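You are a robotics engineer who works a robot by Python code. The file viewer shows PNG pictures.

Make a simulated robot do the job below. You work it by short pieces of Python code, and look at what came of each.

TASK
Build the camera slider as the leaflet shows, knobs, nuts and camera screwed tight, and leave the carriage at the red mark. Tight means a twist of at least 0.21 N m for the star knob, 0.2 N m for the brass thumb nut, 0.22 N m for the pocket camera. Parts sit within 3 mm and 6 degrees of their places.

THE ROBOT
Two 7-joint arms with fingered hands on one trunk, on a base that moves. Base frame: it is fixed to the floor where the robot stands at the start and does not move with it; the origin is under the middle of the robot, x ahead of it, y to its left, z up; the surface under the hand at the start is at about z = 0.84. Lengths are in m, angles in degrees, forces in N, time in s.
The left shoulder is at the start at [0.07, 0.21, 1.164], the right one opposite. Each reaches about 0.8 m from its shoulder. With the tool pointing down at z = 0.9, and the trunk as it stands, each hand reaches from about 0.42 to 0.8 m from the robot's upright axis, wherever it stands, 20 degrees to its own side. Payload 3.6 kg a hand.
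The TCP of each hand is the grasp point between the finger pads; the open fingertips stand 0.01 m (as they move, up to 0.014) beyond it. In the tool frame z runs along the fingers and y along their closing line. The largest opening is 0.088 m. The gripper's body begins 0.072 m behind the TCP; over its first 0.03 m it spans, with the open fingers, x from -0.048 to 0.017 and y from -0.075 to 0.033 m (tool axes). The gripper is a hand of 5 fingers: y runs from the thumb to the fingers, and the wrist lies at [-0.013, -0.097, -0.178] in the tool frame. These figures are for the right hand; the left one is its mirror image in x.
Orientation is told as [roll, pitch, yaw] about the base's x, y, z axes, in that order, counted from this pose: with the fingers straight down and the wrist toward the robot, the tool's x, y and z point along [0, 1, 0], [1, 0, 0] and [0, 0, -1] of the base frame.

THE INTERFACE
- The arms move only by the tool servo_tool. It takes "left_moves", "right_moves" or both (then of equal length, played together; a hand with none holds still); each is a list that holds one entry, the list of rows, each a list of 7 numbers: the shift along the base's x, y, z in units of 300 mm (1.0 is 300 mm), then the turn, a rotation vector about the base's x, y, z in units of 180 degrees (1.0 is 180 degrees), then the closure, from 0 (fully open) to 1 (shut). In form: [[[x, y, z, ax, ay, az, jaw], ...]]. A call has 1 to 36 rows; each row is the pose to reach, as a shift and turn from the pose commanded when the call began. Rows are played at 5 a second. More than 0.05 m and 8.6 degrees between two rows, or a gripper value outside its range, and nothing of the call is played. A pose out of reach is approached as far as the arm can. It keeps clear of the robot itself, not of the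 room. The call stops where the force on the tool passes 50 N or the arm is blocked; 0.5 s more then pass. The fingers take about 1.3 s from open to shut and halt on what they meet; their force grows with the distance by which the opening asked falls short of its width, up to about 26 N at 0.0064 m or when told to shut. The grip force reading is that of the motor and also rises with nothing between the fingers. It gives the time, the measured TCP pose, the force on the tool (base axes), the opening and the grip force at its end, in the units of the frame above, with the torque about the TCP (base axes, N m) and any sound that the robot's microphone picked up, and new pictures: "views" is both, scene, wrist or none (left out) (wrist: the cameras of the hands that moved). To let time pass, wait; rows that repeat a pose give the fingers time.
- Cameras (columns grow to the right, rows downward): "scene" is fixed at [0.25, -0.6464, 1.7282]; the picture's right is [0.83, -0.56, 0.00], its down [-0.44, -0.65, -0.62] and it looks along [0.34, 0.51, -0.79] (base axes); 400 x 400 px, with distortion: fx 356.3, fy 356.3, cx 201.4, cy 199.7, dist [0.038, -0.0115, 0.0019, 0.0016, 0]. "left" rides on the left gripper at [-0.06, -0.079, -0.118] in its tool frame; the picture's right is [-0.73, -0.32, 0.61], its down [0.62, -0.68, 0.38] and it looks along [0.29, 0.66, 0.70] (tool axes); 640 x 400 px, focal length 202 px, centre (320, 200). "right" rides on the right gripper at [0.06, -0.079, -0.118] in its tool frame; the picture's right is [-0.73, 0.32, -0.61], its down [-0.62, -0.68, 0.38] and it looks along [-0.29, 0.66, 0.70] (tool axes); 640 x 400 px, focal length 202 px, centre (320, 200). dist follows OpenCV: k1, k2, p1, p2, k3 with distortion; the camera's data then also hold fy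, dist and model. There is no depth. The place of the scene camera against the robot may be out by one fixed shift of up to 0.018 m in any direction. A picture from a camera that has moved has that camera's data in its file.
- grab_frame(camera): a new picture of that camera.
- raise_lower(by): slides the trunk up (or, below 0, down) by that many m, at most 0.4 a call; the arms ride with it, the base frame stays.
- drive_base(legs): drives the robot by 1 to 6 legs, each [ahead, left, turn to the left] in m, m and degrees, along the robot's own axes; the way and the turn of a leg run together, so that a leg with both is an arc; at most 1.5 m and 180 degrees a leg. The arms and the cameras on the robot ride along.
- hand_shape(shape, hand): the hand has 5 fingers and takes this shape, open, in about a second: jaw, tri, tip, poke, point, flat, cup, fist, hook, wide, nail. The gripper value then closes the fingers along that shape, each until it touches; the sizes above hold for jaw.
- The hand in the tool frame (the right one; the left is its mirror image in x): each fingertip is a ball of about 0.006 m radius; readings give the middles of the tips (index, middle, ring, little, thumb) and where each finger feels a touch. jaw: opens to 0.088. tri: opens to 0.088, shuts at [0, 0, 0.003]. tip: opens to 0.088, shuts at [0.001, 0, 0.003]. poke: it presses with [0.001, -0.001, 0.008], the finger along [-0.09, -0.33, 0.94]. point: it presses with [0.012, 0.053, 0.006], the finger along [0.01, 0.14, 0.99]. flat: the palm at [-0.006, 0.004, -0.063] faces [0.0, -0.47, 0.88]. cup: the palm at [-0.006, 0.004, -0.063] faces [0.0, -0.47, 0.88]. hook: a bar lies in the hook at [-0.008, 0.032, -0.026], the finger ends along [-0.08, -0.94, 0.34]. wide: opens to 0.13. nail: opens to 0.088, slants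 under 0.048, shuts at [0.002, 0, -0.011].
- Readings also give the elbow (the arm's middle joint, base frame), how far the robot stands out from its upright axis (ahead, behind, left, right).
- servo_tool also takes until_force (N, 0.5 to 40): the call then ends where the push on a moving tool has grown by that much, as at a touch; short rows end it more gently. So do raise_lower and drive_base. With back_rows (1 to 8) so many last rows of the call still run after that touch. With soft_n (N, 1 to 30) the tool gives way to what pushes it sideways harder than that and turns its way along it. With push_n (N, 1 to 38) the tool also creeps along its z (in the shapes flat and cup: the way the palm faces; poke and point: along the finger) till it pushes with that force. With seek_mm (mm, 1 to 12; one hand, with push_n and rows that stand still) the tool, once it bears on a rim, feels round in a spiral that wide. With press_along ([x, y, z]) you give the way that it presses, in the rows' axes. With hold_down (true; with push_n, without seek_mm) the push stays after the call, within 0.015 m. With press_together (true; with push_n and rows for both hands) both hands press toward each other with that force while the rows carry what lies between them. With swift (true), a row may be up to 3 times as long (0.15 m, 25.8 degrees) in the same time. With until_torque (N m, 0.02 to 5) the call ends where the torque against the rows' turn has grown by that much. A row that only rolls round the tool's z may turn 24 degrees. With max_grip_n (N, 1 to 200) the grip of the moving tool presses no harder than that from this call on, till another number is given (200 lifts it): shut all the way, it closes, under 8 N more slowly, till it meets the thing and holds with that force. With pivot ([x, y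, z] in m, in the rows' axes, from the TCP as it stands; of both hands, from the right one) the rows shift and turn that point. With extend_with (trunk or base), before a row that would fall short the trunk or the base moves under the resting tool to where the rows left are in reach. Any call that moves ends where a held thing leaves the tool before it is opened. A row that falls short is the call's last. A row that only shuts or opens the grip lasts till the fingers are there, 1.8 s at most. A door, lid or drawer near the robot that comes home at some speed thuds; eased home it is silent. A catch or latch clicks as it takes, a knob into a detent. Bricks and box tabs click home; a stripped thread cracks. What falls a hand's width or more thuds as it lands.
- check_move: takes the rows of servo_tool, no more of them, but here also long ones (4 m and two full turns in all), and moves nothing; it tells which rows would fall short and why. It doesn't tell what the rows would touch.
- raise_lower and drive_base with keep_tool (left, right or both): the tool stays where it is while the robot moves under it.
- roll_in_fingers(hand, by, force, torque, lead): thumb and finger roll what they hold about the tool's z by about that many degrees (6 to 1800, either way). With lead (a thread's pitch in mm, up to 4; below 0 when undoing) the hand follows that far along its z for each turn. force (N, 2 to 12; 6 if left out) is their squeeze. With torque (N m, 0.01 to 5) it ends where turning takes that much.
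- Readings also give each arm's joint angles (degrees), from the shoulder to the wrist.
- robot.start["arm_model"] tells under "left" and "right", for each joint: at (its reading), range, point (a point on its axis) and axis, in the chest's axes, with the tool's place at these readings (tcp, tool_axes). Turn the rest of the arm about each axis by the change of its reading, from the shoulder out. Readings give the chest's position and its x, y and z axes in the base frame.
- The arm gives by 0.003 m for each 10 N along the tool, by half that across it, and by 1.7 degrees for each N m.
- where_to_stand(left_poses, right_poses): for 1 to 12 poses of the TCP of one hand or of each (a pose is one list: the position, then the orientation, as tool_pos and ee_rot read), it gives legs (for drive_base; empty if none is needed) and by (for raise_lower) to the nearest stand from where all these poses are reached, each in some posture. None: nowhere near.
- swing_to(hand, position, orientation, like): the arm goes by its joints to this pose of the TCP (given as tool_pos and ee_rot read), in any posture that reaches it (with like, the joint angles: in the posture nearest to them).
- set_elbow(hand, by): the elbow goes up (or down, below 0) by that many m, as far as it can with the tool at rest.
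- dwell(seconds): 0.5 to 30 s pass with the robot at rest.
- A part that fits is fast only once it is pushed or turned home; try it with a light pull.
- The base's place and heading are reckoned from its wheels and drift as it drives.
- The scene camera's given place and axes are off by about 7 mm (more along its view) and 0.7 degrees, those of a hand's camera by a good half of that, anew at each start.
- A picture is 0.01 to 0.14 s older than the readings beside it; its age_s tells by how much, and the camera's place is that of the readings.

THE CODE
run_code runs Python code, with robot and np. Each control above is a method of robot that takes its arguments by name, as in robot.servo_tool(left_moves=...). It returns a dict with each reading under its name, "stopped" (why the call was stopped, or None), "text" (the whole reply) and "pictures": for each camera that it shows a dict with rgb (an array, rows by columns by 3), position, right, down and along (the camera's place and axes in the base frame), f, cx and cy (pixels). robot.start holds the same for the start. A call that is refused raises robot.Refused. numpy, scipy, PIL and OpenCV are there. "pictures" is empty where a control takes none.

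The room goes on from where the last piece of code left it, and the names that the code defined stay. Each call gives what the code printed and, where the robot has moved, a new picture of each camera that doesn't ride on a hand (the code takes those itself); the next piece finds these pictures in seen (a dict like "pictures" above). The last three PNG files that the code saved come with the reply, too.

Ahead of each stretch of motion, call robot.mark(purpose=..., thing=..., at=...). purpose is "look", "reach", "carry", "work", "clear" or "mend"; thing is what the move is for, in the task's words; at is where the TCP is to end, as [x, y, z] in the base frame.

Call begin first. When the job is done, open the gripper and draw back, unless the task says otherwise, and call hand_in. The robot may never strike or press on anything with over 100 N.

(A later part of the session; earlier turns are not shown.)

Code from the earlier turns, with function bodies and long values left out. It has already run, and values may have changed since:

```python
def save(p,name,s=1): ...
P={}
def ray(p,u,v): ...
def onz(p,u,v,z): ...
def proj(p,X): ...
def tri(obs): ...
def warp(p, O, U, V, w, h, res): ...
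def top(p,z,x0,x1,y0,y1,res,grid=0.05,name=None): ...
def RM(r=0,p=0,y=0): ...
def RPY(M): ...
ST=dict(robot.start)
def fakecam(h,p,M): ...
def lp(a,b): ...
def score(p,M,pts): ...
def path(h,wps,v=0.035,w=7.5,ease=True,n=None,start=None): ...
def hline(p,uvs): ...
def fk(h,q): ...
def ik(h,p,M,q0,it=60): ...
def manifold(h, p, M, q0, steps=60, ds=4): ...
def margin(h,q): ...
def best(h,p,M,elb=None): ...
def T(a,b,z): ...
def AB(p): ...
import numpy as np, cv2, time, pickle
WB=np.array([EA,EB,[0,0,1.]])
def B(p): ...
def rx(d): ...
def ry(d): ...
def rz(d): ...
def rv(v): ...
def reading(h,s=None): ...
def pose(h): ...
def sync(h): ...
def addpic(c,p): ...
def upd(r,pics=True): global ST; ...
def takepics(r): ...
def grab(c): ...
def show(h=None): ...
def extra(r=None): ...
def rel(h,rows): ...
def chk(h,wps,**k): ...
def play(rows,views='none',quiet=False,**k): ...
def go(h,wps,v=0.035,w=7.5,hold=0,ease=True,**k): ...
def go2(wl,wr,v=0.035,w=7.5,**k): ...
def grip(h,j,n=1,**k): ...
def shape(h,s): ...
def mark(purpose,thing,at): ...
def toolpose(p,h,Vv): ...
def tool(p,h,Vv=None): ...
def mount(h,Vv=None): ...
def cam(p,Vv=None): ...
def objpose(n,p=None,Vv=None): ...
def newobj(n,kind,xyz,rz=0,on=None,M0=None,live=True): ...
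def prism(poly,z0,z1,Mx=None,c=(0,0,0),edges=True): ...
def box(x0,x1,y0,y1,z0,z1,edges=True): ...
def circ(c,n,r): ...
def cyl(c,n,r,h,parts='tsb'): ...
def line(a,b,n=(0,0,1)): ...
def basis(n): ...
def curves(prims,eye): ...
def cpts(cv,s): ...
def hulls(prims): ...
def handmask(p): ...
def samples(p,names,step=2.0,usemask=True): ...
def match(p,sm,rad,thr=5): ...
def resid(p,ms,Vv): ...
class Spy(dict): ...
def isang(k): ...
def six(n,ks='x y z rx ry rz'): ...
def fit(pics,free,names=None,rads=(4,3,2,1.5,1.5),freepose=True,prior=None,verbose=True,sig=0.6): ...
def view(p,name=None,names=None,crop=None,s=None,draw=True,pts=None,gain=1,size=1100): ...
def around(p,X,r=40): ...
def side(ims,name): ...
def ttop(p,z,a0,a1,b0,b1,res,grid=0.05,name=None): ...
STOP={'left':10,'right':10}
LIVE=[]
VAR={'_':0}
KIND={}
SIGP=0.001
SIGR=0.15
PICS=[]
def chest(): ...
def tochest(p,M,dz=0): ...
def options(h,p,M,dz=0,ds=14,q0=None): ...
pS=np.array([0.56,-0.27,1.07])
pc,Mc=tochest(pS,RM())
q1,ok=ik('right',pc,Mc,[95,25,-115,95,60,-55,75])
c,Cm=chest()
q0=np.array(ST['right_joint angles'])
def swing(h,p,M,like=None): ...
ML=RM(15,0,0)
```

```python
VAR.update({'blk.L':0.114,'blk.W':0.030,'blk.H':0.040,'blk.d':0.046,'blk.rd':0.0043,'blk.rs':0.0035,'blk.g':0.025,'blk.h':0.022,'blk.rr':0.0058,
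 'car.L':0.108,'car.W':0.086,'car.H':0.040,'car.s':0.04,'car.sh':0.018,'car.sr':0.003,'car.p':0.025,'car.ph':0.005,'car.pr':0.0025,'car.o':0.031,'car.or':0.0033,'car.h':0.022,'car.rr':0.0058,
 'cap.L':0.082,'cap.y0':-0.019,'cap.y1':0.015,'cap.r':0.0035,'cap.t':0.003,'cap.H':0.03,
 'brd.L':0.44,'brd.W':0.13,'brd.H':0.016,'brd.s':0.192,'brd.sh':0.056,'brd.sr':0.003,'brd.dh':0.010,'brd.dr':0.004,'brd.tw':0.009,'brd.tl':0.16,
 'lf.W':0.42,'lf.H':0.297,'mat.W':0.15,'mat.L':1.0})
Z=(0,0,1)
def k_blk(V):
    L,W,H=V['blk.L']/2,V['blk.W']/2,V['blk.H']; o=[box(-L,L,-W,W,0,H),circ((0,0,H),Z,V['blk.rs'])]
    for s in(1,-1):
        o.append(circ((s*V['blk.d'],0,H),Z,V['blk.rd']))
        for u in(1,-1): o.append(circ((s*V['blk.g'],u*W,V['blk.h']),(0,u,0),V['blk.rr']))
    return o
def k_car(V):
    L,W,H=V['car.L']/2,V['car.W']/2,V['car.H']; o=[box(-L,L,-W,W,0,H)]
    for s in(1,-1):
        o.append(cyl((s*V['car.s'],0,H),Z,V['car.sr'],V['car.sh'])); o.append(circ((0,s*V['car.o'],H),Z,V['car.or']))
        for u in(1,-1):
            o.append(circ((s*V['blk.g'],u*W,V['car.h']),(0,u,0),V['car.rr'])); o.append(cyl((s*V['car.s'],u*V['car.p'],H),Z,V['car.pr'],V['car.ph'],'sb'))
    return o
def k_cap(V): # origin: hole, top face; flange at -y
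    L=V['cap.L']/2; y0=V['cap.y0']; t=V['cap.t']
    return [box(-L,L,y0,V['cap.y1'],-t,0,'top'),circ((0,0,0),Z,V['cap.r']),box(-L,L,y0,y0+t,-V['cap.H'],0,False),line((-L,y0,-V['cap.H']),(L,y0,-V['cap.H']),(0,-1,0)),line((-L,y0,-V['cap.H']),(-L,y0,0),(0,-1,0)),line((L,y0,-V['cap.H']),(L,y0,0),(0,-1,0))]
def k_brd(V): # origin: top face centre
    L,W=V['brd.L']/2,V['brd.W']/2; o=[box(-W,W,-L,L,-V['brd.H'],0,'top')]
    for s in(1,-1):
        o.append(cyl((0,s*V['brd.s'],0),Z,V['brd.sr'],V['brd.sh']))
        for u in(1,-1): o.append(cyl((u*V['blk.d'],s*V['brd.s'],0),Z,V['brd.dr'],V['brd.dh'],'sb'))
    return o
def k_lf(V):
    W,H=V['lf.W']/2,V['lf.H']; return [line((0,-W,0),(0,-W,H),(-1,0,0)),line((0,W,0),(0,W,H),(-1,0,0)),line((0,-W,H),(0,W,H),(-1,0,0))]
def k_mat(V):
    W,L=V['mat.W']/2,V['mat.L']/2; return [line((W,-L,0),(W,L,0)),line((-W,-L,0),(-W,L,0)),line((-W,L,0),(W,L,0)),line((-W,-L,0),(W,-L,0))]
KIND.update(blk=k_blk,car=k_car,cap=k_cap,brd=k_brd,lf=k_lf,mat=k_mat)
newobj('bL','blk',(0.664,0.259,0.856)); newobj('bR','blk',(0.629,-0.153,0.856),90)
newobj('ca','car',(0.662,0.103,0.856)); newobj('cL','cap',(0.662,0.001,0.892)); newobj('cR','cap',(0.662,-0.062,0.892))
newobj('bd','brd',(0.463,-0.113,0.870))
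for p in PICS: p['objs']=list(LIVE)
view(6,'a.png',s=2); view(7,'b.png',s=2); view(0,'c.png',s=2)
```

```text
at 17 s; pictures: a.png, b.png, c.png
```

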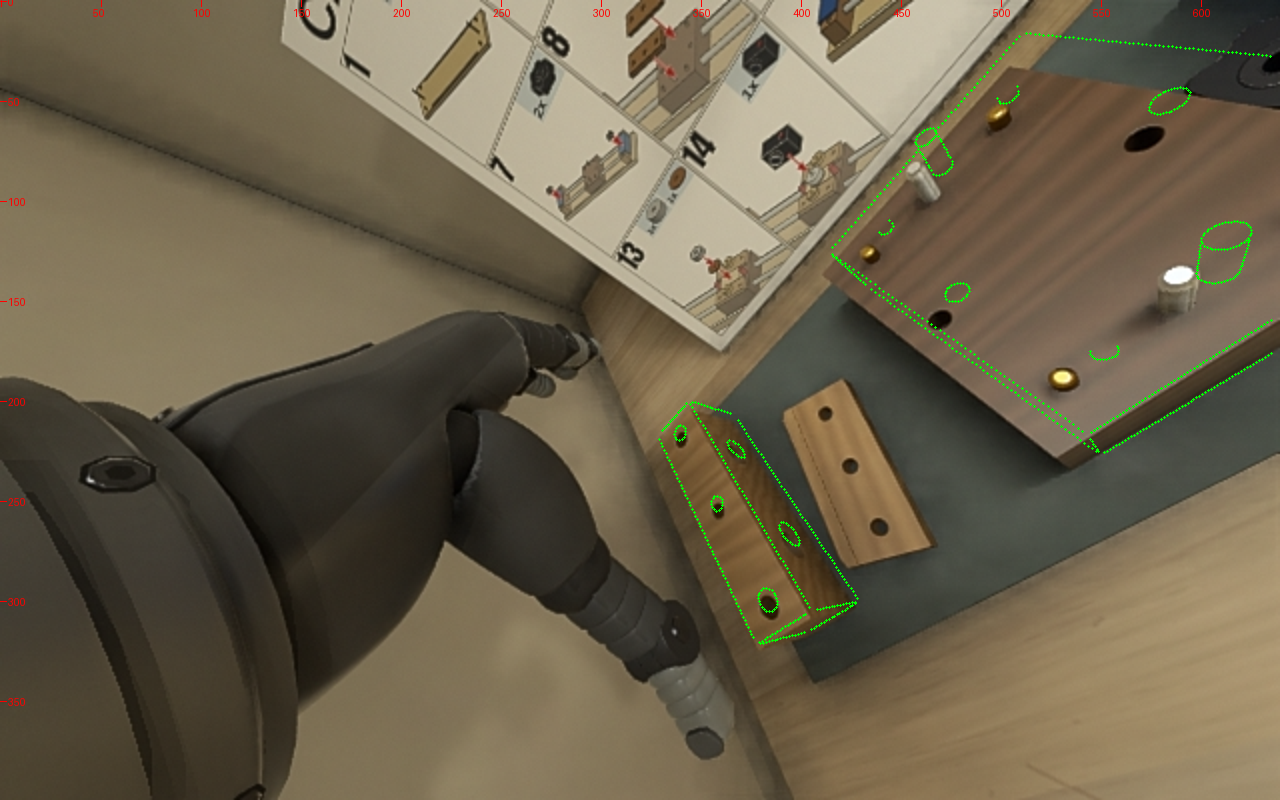

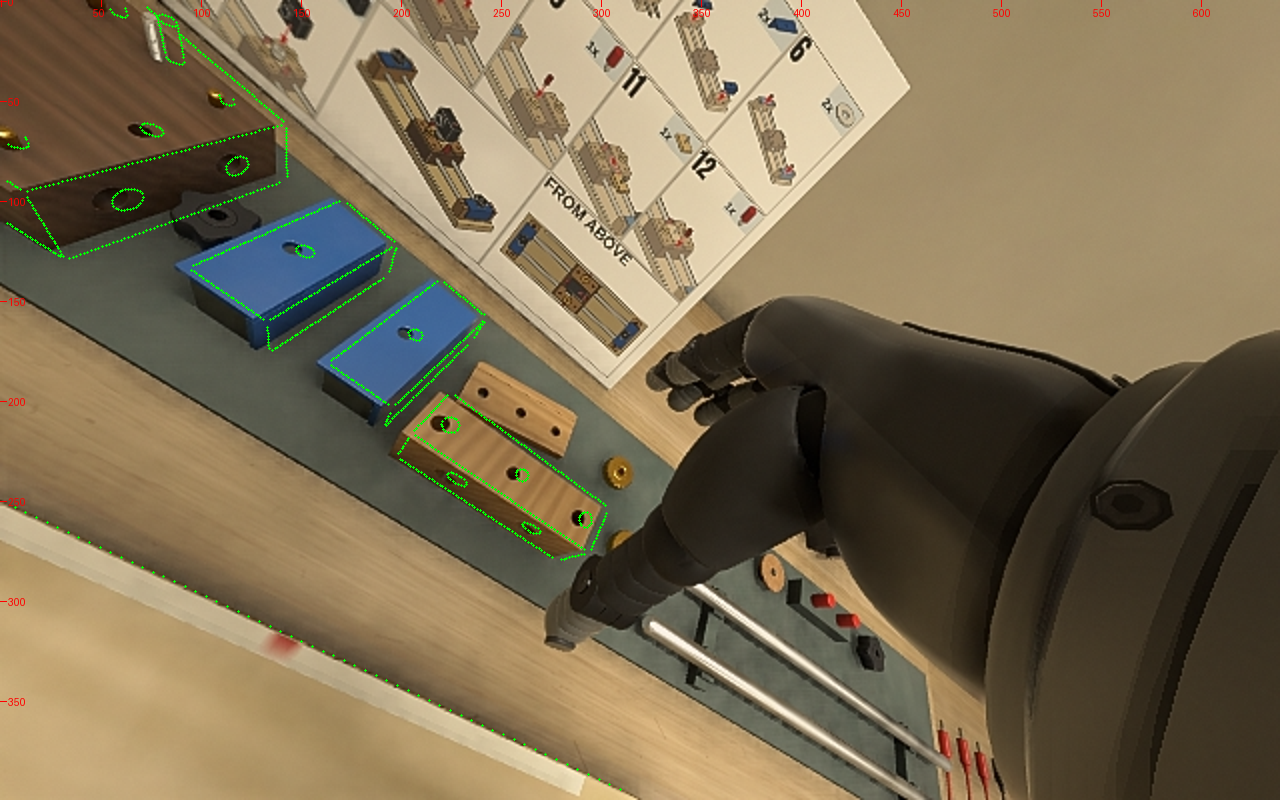

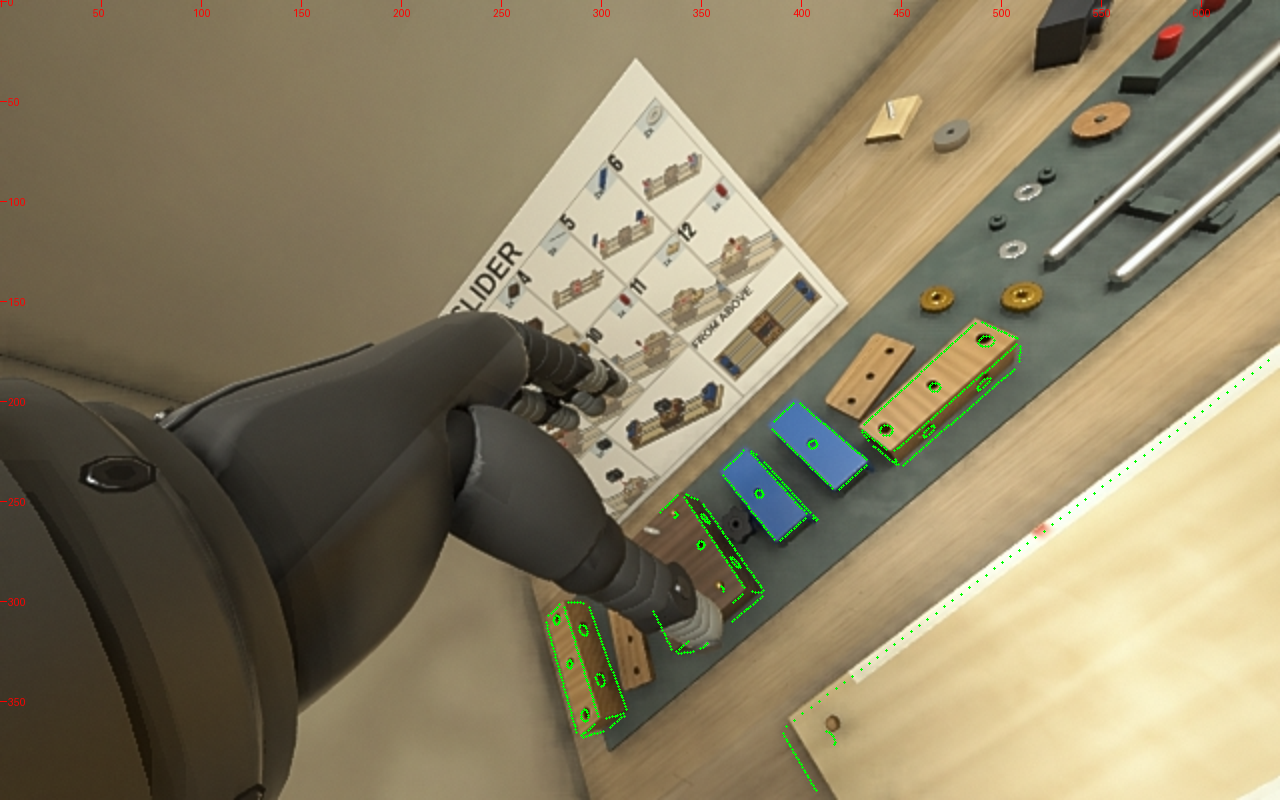

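```python
from scipy.optimize import least_squares
def ptfit(obs,free,prior=None,sc=1,freepose=True,sig=0.7):
    pri={k:(VAR.setdefault(k,0.0),10 if isang(k) else 0.01) for k in free}
    if freepose:
        for o in obs:
            p=PICS[o[0]]
            for k in six('%s%d'%(p['hand'][0],p['stop'][p['hand']])): pri[k]=(0,SIGR if isang(k) else SIGP)
    pri.update(prior or {}); ks=list(pri); mu=np.array([pri[k][0] for k in ks]); sg=np.array([pri[k][1] for k in ks])
    def f(x):
        VAR.update(zip(ks,mu+x*sg)); r=[]; cs={}
        for i,n,X,u,v in obs:
            if i not in cs: cs[i]=cam(PICS[i])
            t,M=objpose(n,PICS[i]); X=X(VAR) if callable(X) else X
            r.append((proj(cs[i],t+M@np.array(X,float))-((np.array([u,v])+0.5)/sc-0.5))/sig)
        return np.r_[np.concatenate(r),x]
    s=least_squares(f,(np.array([VAR.get(k,0) for k in ks])-mu)/sg,loss='soft_l1',diff_step=None,max_nfev=25); r=f(s.x)
    print('res px',np.round(np.linalg.norm(r[:2*len(obs)].reshape(-1,2),axis=1)*sig,1))
    print({k:round(float(VAR[k]*(1 if isang(k) else 1000)),2) for k in list(free)+list(prior or {})})
bh=lambda s:(lambda V:(s*V['blk.d'],0,V['blk.H']))
bc=lambda s,u,z:(lambda V:(s*V['blk.L']/2,u*V['blk.W']/2,z*V['blk.H']))
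cc=lambda s,u,z:(lambda V:(s*V['car.L']/2,u*V['car.W']/2,z*V['car.H']))
ch=lambda u:(lambda V:(0,u*V['car.o'],V['car.H']))
cs_=lambda s:(lambda V:(s*V['car.s'],0,V['car.H']+V['car.sh']))
cp=lambda s,u:(lambda V:(s*V['car.s'],u*V['car.p'],V['car.H']+0.003))
cr=lambda s:(lambda V:(s*V['blk.g'],-V['car.W']/2,V['car.h']))
kp=lambda s,u:(lambda V:(s*V['cap.L']/2,V['cap.y1'] if u>0 else V['cap.y0'],0))
dw=lambda s,u:(lambda V:(s*V['blk.d'],u*V['brd.s'],V['brd.dh']*0.6))
bdc=lambda s,u:(lambda V:(s*V['brd.W']/2,u*V['brd.L']/2,0))
obs=[(6,'bL',bh(1),681,439),(6,'bL',bh(0),718,511),(6,'bL',bh(-1),768,607),(6,'bL',bc(-1,-1,0),854,607),(6,'bL',bc(-1,1,1),760,650),(6,'bL',bc(1,-1,1),693,409),
(0,'bL',bh(1),557,617),(0,'bL',bh(0),570,662),(0,'bL',bh(-1),586,713),(5,'bL',bh(1),706,756),(3,'bL',bh(1),465,769),
(6,'ca',ch(1),939,319),(6,'ca',ch(-1),1144,138),(6,'ca',cs_(1),916,168),(6,'ca',cs_(-1),1179,275),(6,'ca',cc(1,1,1),822,275),(6,'ca',cc(1,-1,1),1010,66),(6,'ca',cc(-1,1,1),1060,460),(6,'ca',cp(1,1),869,254),(6,'ca',cp(1,-1),998,116),(6,'ca',cp(-1,1),1063,379),
(7,'ca',ch(-1),139,130),(7,'ca',cc(1,-1,1),275,126),(7,'ca',cc(1,-1,0),276,175),(7,'ca',cc(-1,-1,0),51,250),(7,'ca',cr(1),228,164),(7,'ca',cr(-1),109,199),(7,'ca',cp(1,-1),215,98),
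(0,'ca',ch(-1),701,544),(1,'ca',ch(-1),64,65),(1,'ca',cc(1,-1,1),160,60),(5,'ca',cs_(1),1125,777),(5,'ca',cc(1,1,1),947,734),(3,'ca',cc(1,1,1),595,757),
(7,'bR',bh(1),439,423),(7,'bR',bh(0),513,473),(7,'bR',bh(-1),577,517),(7,'bR',bc(1,1,0),388,453),(7,'bR',bc(-1,-1,1),602,505),
(0,'bR',bh(1),885,428),(0,'bR',bh(0),932,384),(0,'bR',bh(-1),983,338),(1,'bR',bh(1),311,261),(1,'bR',bh(0),370,296),(1,'bR',bh(-1),423,328),(4,'bR',bh(1),99,151),(4,'bR',bh(0),174,205),(4,'bR',bh(-1),240,252),
(7,'cL',(0,0,0),292,247),(7,'cL',kp(-1,1),175,266),(7,'cL',kp(1,1),332,197),(7,'cL',kp(1,-1),386,243),(0,'cL',(0,0,0),757,492),(1,'cL',(0,0,0),186,146),
(7,'cR',(0,0,0),405,332),(7,'cR',kp(-1,1),317,362),(7,'cR',kp(1,-1),477,317),(0,'cR',(0,0,0),811,442),(1,'cR',(0,0,0),279,206),(4,'cR',(0,0,0),89,92),
(0,'bd',dw(1,1),833,722),(0,'bd',bdc(1,1),789,717),(1,'bd',dw(1,-1),463,507),(1,'bd',dw(-1,-1),399,629),(1,'bd',bdc(1,-1),499,504),(1,'bd',bdc(-1,-1),425,668),(1,'bd',lambda V:(0,-V['brd.s'],V['brd.sh']),451,554),
(4,'bd',dw(1,-1),228,472),(4,'bd',dw(-1,-1),40,621),(4,'bd',bdc(1,-1),297,480),(4,'bd',bdc(-1,-1),68,685),(4,'bd',lambda V:(0,-V['brd.s'],V['brd.sh']),120,522)]
CALP={**{c+'.'+k:(0,0.003) for c in('cl','cr') for k in'xyz'},**{c+'.'+k:(0,0.4) for c in('cl','cr') for k in('rx','ry','rz')}}
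S0P={'s0.x':(0,0.005),'s0.y':(0,0.005),'s0.rz':(0,0.5)}
VAR.update({k:0. for k in list(CALP)+list(S0P)})
fr=sum([six(n,'x y z rz') for n in LIVE],[])+six('blk','L W H d g')+six('car','L W H s sh p o h')+six('cap','L y0 y1')+six('brd','L W s sh')
t0=time.time(); ptfit(obs,fr,{**CALP,**S0P},sc=2); print(time.time()-t0)
fr+=six('blk','rd rs h rr')+six('car','sr pr or rr')+six('cap','r H')+six('brd','sr dr')
fit(range(8),fr,prior={**CALP,**S0P},rads=(3,2,1.5,1.5),verbose=2); print(time.time()-t0)
view(6,'a.png',crop=(320,20,640,340)); view(7,'b.png',crop=(0,0,330,300)); view(4,'c.png',crop=(0,20,250,360))
```

```text
res px [0.4 0.4 0.8 0.4 0.9 1.7 0.3 0.4 0.1 0.2 0.2 0.4 0.  0.7 0.2 0.6 0.7 1.7
 0.7 1.  0.4 0.2 1.  0.3 1.2 0.5 0.3 0.5 0.4 0.2 0.6 0.2 0.3 0.5 0.2 0.2
 0.2 0.3 0.7 0.1 0.2 0.1 0.3 0.1 0.1 0.2 0.5 0.4 0.4 0.2 0.3 0.7 0.3 0.4
 0.4 0.2 0.4 0.4 0.4 0.3 0.4 0.5 0.2 0.5 0.9 0.5 0.6 0.2 0.1 0.6 0.1 0.5]
{'bL.x': 662.86, 'bL.y': 263.7, 'bL.z': 854.37, 'bL.rz': 0.13, 'bR.x': 629.16, 'bR.y': -152.57, 'bR.z': 855.61, 'bR.rz': 90.84, 'ca.x': 662.7, 'ca.y': 109.94, 'ca.z': 850.81, 'ca.rz': 0.08, 'cL.x': 661.78, 'cL.y': 4.52, 'cL.z': 886.71, 'cL.rz': 0.42, 'cR.x': 662.69, 'cR.y': -59.44, 'cR.z': 885.27, 'cR.rz': 0.06, 'bd.x': 463.07, 'bd.y': -118.32, 'bd.z': 866.96, 'bd.rz': -0.1, 'blk.L': 114.84, 'blk.W': 30.05, 'blk.H': 35.98, 'blk.d': 46.69, 'blk.g': 27.21, 'car.L': 108.86, 'car.W': 89.54, 'car.H': 36.32, 'car.s': 39.58, 'car.sh': 18.87, 'car.p': 27.95, 'car.o': 32.76, 'car.h': 18.72, 'cap.L': 82.64, 'cap.y0': -19.95, 'cap.y1': 14.08, 'brd.L': 437.37, 'brd.W': 127.86, 'brd.s': 188.63, 'brd.sh': 56.78, 'cl.x': -0.39, 'cl.y': 0.46, 'cl.z': -0.3, 'cr.x': -3.12, 'cr.y': 0.36, 'cr.z': 0.12, 'cl.rx': 0.31, 'cl.ry': 0.03, 'cl.rz': 0.02, 'cr.rx': -0.02, 'cr.ry': -0.07, 'cr.rz':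 -0.2, 's0.x': -1.48, 's0.y': 2.18, 's0.rz': 0.12}
15.332536697387695
0/bL:151,0.11 0/bR:188,0.07 0/bd:87,0.06 0/cL:85,0.09 0/cR:74,0.09 0/ca:137,0.11 1/bR:182,0.07 1/bd:204,0.07 1/cL:126,0.05 1/cR:98,0.07 1/ca:166,0.07 2/bL:54,0.12 2/ca:87,0.20 3/bL:56,0.07 3/ca:84,0.24 4/bR:242,0.08 4/bd:183,0.08 4/cL:38,0.15 4/cR:129,0.12 5/bL:75,0.19 5/ca:105,0.19 6/bL:271,0.10 6/ca:509,0.11 7/bR:219,0.05 7/bd:58,0.12 7/cL:180,0.05 7/cR:146,0.07 7/ca:294,0.09
  bL x 664.32(1.55) y 264.15(1.70) z 849.89(1.95) rz 0.11(0.20)
  bR x 630.58(1.69) y -152.83(1.75) z 850.82(1.94) rz 90.54(0.17)
  ca x 664.20(1.53) y 109.59(1.60) z 850.17(1.93) rz 0.01(0.15)
  cL x 664.26(1.58) y 5.00(1.64) z 883.72(1.89) rz 0.03(0.20)
  cR x 664.21(1.62) y -59.86(1.67) z 883.99(1.88) rz 0.01(0.20)
  bd x 464.32(1.71) y -117.76(1.81) z 864.89(1.97) rz 0.07(0.15)
  blk L 115.57(0.37) W 29.90(0.14) H 39.17(0.29) d 46.94(0.16) g 26.91(0.20) rd 4.44(0.07) rs 3.61(0.11) h 22.00(10.00) rr 5.80(10.00)
  car L 109.18(0.34) W 89.68(0.29) H 35.52(0.21) s 40.05(0.13) sh 18.84(0.20) p 27.93(0.12) o 32.87(0.13) h 17.62(0.25) sr 2.77(0.05) pr 2.83(0.06) or 3.57(0.06) rr 6.63(0.14)
  cap L 83.83(0.30) y0 -19.52(0.17) y1 15.06(0.17) r 3.78(0.10) H 31.52(0.27)
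  brd L 437.83(1.33) W 129.00(0.44) s 189.24(0.60) sh 57.90(1.05) sr 2.43(0.11) dr 3.65(0.14)
  l0 x -0.50(0.80) y -0.28(0.76) z -0.48(0.70) rx -0.02(0.10) ry 0.11(0.12) rz -0.01(0.10)
  r1 x 0.47(0.82) y -0.17(0.80) z -0.22(0.66) rx -0.04(0.10) ry -0.01(0.11) rz -0.01(0.11)
  l2 x -0.02(0.79) y 0.58(0.77) z 0.65(0.75) rx 0.09(0.12) ry 0.01(0.14) rz -0.09(0.11)
  l3 x -0.30(0.70) y 0.04(0.68) z 0.16(0.73) rx 0.00(0.12) ry 0.02(0.14) rz -0.02(0.10)
  r10 x -0.31(0.81) y 0.33(0.82) z -0.03(0.71) rx 0.00(0.11) ry -0.03(0.11) rz 0.08(0.09)
  l10 x 0.81(0.65) y -0.60(0.67) z 0.25(0.62) rx -0.04(0.13) ry -0.04(0.14) rz 0.08(0.09)
  l11 x -0.15(0.75) y 0.59(0.73) z -0.23(0.71) rx 0.02(0.10) ry -0.04(0.12) rz 0.05(0.10)
  r11 x -0.09(0.72) y -0.49(0.74) z 0.07(0.72) rx 0.01(0.10) ry 0.02(0.11) rz -0.04(0.09)
  cl x -1.16(1.56) y 1.60(1.51) z 0.01(1.64) rx 0.31(0.12) ry 0.05(0.12) rz -0.02(0.15)
  cr x -2.28(1.92) y 0.75(1.84) z 1.61(1.67) rx -0.20(0.12) ry -0.24(0.12) rz -0.13(0.16)
  s0 x -1.31(0.87) y 3.10(0.89) rz 0.08(0.10)
22.167306900024414
at 17 s; pictures: a.png, b.png, c.png
```

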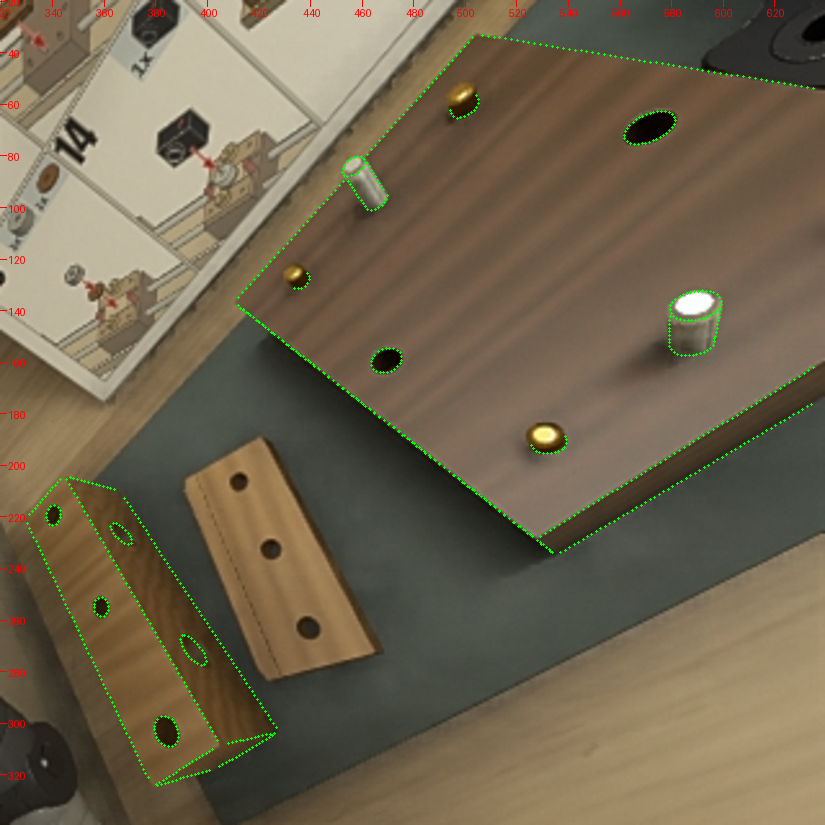

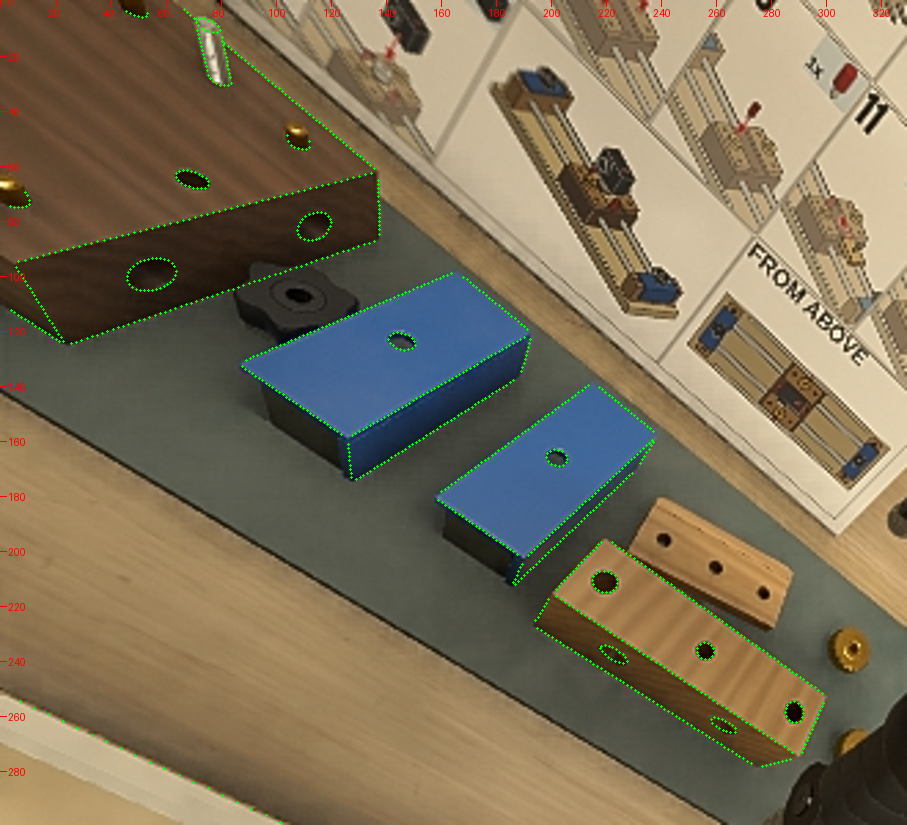

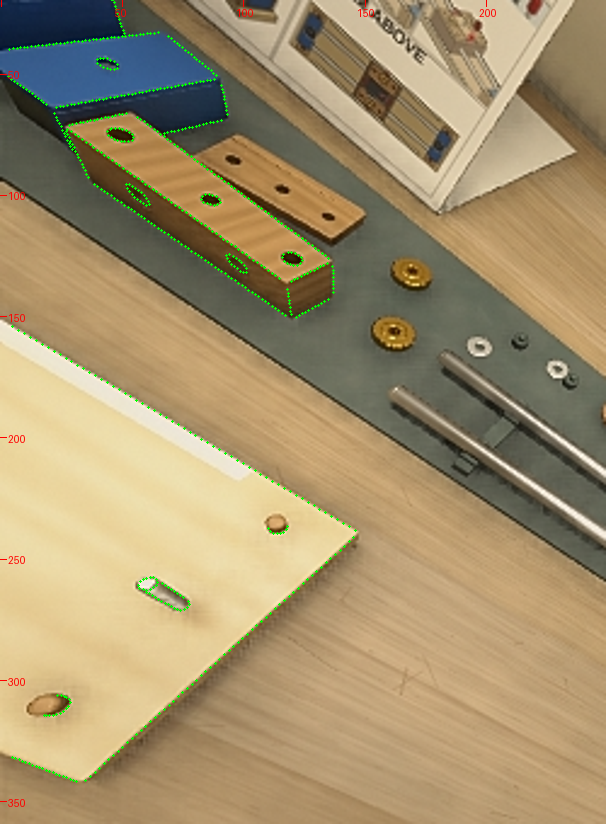

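```python
side([view(6,crop=(350,210,430,300),gain=1.5,s=8),view(7,crop=(205,215,285,285),gain=1.5,s=8)],'a.png')
side([view(4,crop=(5,285,45,325),s=12),view(1,crop=(185,240,245,325),s=7),view(7,crop=(35,60,135,120),gain=2,s=6,draw=False)],'b.png')
side([view(6,crop=(380,180,480,295),s=6,draw=False),view(7,crop=(220,170,300,240),s=8,draw=False)],'c.png')
ms=match(PICS[6],samples(PICS[6],['bL']),2); print([(e['i'],len(e['s'])) for e in ms])
```

```text
[(0, 59), (1, 55), (2, 8), (3, 10), (5, 10), (6, 55), (9, 14), (10, 13), (11, 9), (12, 12), (13, 12), (15, 11), (16, 17), (18, 14)]
at 17 s; pictures: a.png, b.png, c.png
```

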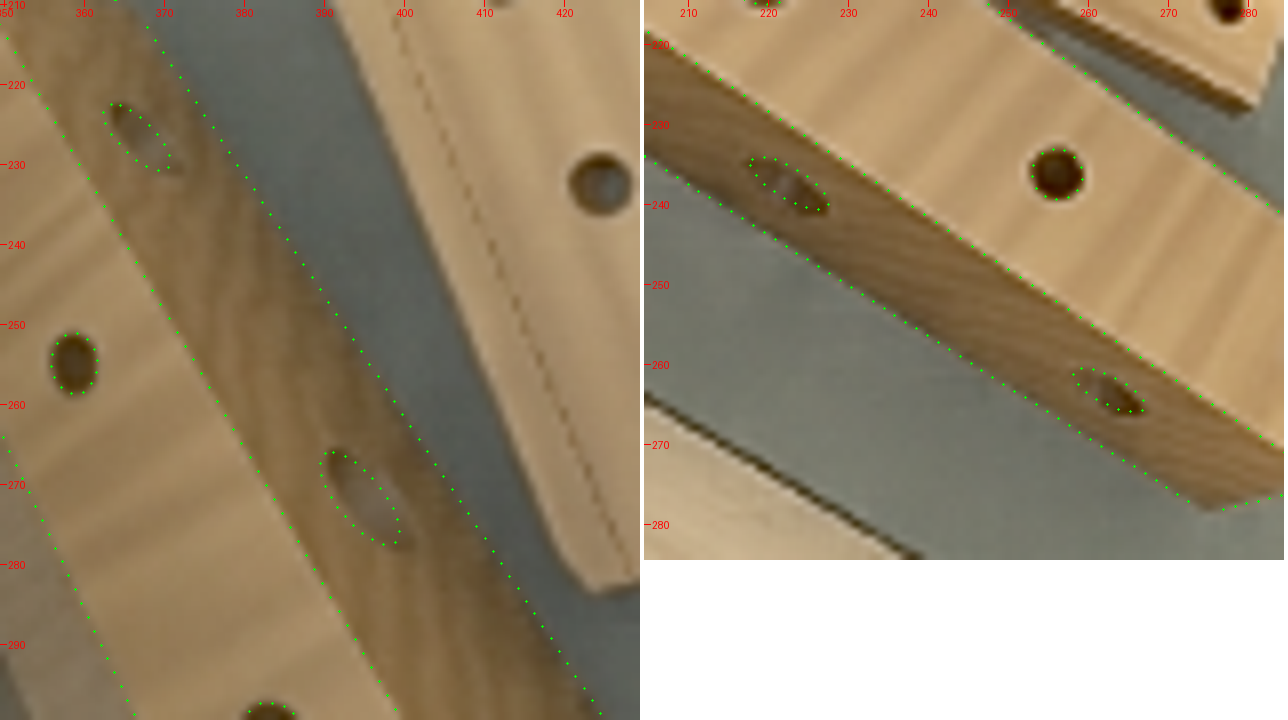

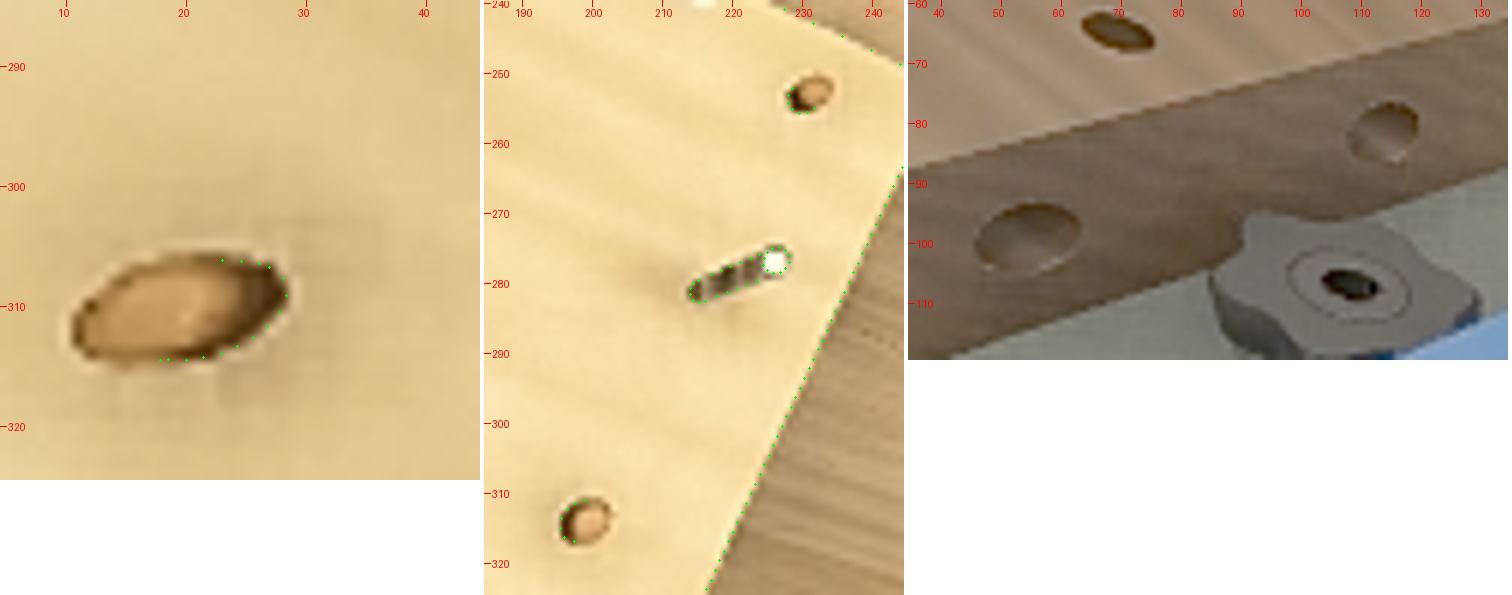

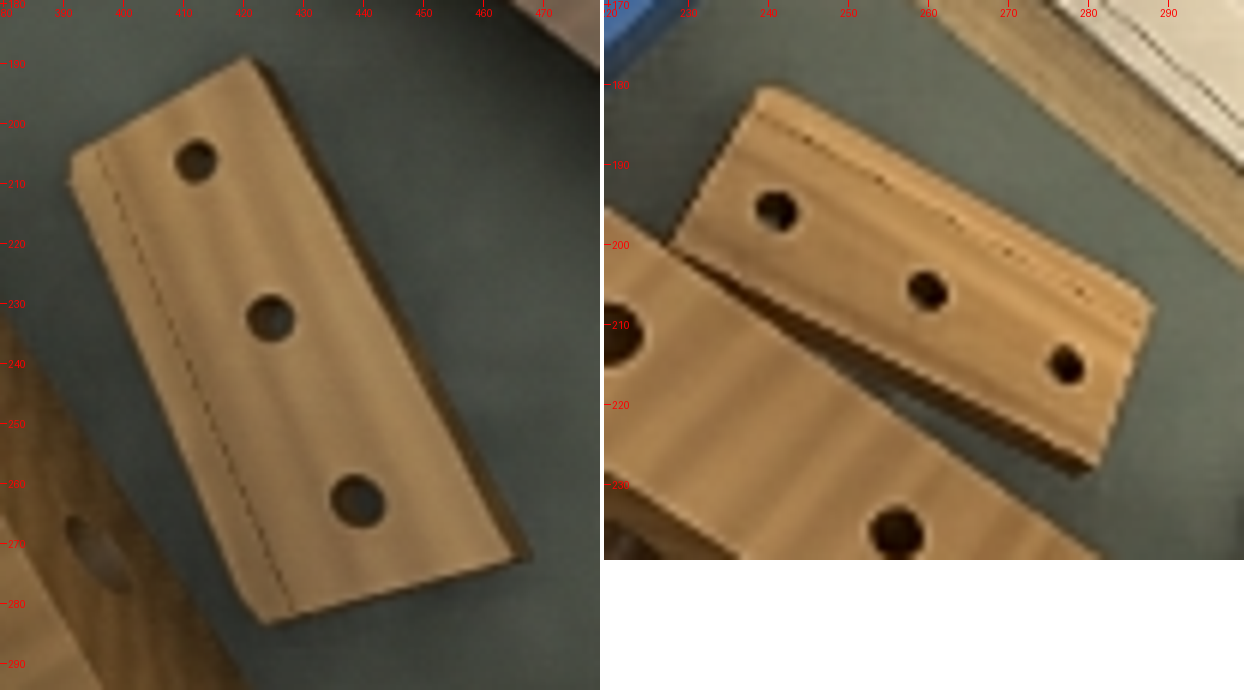

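```python
VAR.update({'blk.h':0.0195,'blk.rr':0.0066})
fit([0,1,4,6,7],six('blk','h rr g'),names=['bL','bR'],freepose=False,rads=(1.5,1.5))
side([view(4,crop=(155,120,335,290),s=4,draw=False),view(7,crop=(290,215,460,385),s=4,draw=False)],'a.png')
view(0,'b.png',crop=(420,0,640,170),draw=False)
side([view(6,crop=(350,210,430,300),gain=1.5,s=6),view(7,crop=(205,215,285,285),gain=1.5,s=6)],'c.png')
```

```text
0/bL:175,0.11 0/bR:212,0.07 1/bR:206,0.08 4/bR:270,0.08 6/bL:302,0.10 7/bR:244,0.05
  blk h 20.23(0.27) rr 6.16(0.18) g 26.74(0.20)
at 17 s; pictures: a.png, b.png, c.png
```

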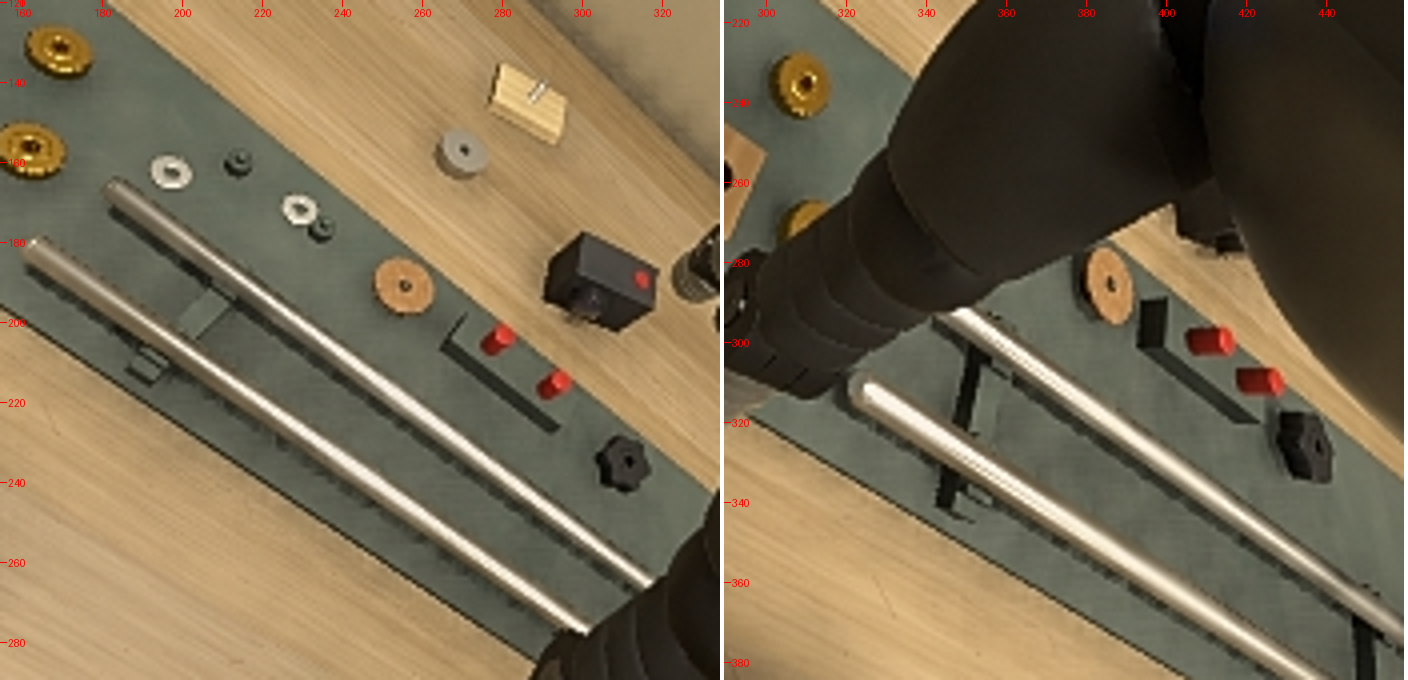

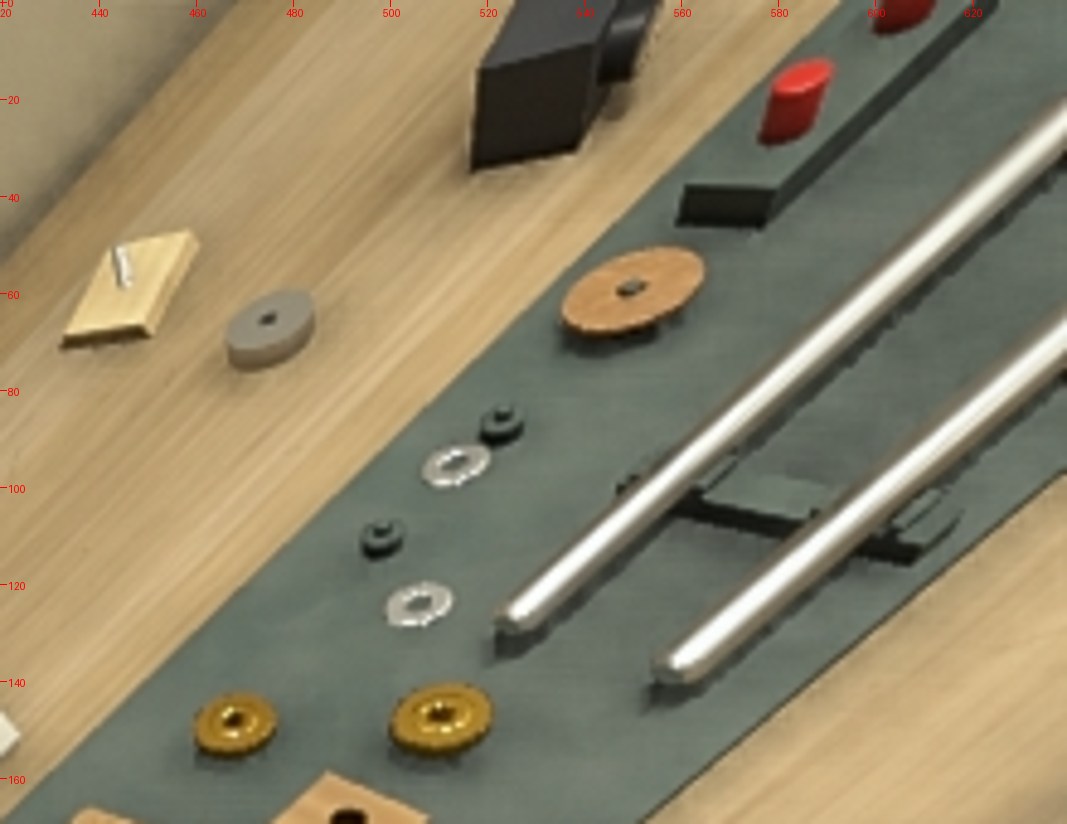

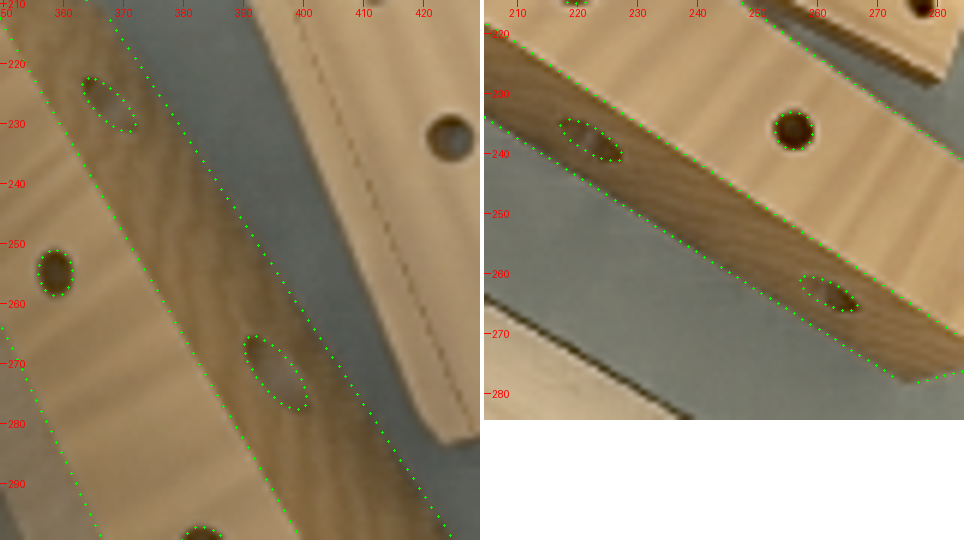

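```python
c6=cam(PICS[6])
for uv in [(583,313),(690,560),(790,795)]: print(onz(c6,uv[0]/2,uv[1]/2,0.848).round(4))
for uv in [(666,455),(650,680),(645,790)]: print(onz(cam(PICS[5]),uv[0]/2,uv[1]/2,0.848).round(4))
print(tri([(c6,582/2,312/2),(cam(PICS[5]),666/2,450/2)]))
print(ST['left_fingertips'],ST['left_grip_width'])
r=upd(robot.grab_frame(camera='scene')); print(r['text'][:600])
for roll in (15,22):
    print(roll); options('left',(0.664,0.267,0.8665),RM(roll,0,0),ds=10,q0=ST['left_joint angles'])
```

```text
[0.9637 0.3298 0.848 ]
[0.6717 0.3285 0.848 ]
[0.5579 0.3291 0.848 ]
[0.971  0.3284 0.848 ]
[0.7589 0.3306 0.848 ]
[0.7016 0.3291 0.848 ]
(array([0.9974747 , 0.34283289, 0.83116161]), [0.0018, 0.0018])
[[-0.0055, 0.0664, -0.0073], [0.0093, 0.0693, -0.0092], [0.0225, 0.068, -0.0108], [0.0378, 0.0615, -0.0273], [0.0008, -0.0696, -0.0115]] 0.1189
taken
15
     [ 103   46 -145   61   91  -22   22] [0.31 0.21 1.19] m 2
     [ 100   49 -137   61   86  -26   22] [0.31 0.22 1.18] m 10
     [  97   51 -130   61   82  -29   21] [0.3  0.22 1.17] m 17
     [  93   52 -122   61   78  -31   20] [0.3  0.23 1.16] m 25
     [  89   54 -114   61   74  -34   19] [0.29 0.23 1.15] m 33
     [  85   54 -107   61   71  -37   17] [0.29 0.23 1.13] m 40
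     [ 81  55 -99  61  68 -39  16] [0.29 0.23 1.12] m 42
     [ 76  55 -91  61  65 -42  14] [0.28 0.23 1.11] m 39
     [ 72  55 -83  61  62 -44  13] [0.28 0.23 1.1 ] m 37
     [ 68  55 -75  61  59 -46  11] [0.28 0.23 1.09] m 35
     [ 64  54 -67  61  56 -49   9] [0.28 0.23 1.08] m 32
     [ 60  52 -59  61  52 -51   7] [0.28 0.23 1.07] m 30
     [ 56  51 -51  61  49 -53   4] [0.28 0.22 1.06] m 28
     [ 52  49 -43  61  45 -55   2] [0.27 0.22 1.05] m 26
     [ 49  46 -36  61  42 -58  -1] [0.28 0.21 1.03] m 23
     [ 47  44 -28  61  38 -60  -4] [0.28 0.2  1.02] m 21
     [ 45  41 -21  61  33 -62  -8] [0.28 0.19 1.01] m 19
     [ 44  37 -14  61  29 -64 -11] [0.28 0.18 1.  ] m 17
22
     [ 102   47 -141   65   70  -28   36] [0.31 0.21 1.18] m 6
     [  98   49 -133   65   67  -31   34] [0.31 0.22 1.17] m 14
     [  95   51 -126   65   64  -34   31] [0.3  0.22 1.16] m 21
     [  91   52 -118   65   62  -37   29] [0.3  0.23 1.15] m 29
     [  87   54 -110   65   59  -39   27] [0.29 0.23 1.14] m 37
     [  82   54 -102   65   57  -42   24] [0.29 0.23 1.13] m 39
     [ 78  55 -94  65  54 -44  22] [0.29 0.23 1.12] m 37
     [ 73  55 -86  65  52 -46  20] [0.28 0.23 1.1 ] m 35
     [ 69  54 -78  65  49 -48  17] [0.28 0.23 1.09] m 33
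     [ 64  54 -70  65  46 -50  15] [0.28 0.23 1.08] m 31
     [ 60  52 -62  65  44 -52  12] [0.28 0.23 1.07] m 29
     [ 56  51 -55  65  41 -54   9] [0.28 0.22 1.06] m 27
     [ 52  49 -47  65  37 -56   6] [0.27 0.22 1.04] m 25
     [ 49  47 -39  65  34 -58   3] [0.27 0.21 1.03] m 23
     [ 46  44 -32  65  30 -60   0] [0.28 0.2  1.02] m 21
     [ 44  41 -24  65  27 -62  -4] [0.28 0.19 1.01] m 19
     [ 43  37 -17  65  23 -64  -8] [0.28 0.18 1.  ] m 17
at 17 s; pictures: none, as the robot has not moved
```

```python
VAR.update({'blk.rr':0.0065})
mark('reach','end block',(0.664,0.267,0.8665))
MRg=RM(0,0,0.5)
go2([((0.6650,0.267,0.900),ML,0)],[((0.6306,-0.153,0.910),MRg,0.40)],views='wrist')
print(ST['left_fingertips'],ST['right_fingertips'],ST['stands out'])
side([view(P['left'],crop=(240,100,480,400),s=2.6),view(P['right'],crop=(160,100,400,400),s=2.6)],'a.png')
```

```text
left t 19.7 rd [0.6654 0.2616 0.8982] [14.8 -0.2  0.2] cmd [0.665 0.267 0.9  ] [15.  0.  0.] F [-0.3 -0.7 -0.2] T [ 0.02 -0.02  0.  ] w 0.1301 ff 0.0 q [97, 54, -121, 66, 76, -36, 20] elb [0.29 0.23 1.17]
right t 19.7 rd [ 0.633  -0.1532  0.9112] [-0.2  0.   0.5] cmd [ 0.6306 -0.153   0.91  ] [0.  0.  0.5] F [-0.1  0.1  0.1] T [-0.03  0.02  0.03] w 0.0523 ff 0.0 q [93, 4, -109, 74, 60, -63, 82] elb [ 0.4  -0.42  1.17]
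[[-0.0044, 0.0705, -0.0122], [0.0096, 0.0706, -0.011], [0.0229, 0.0723, -0.0137], [0.0379, 0.0648, -0.0311], [-0.0002, -0.071, -0.0136]] [[0.0044, 0.0322, 0.0033], [-0.0096, 0.0336, 0.0032], [-0.0229, 0.0328, -0.0004], [-0.0366, 0.0345, -0.01], [-0.0004, -0.033, 0.003]] [0.728, 0.267, 0.519, 0.274]
at 20 s; pictures: scene, a.png
```

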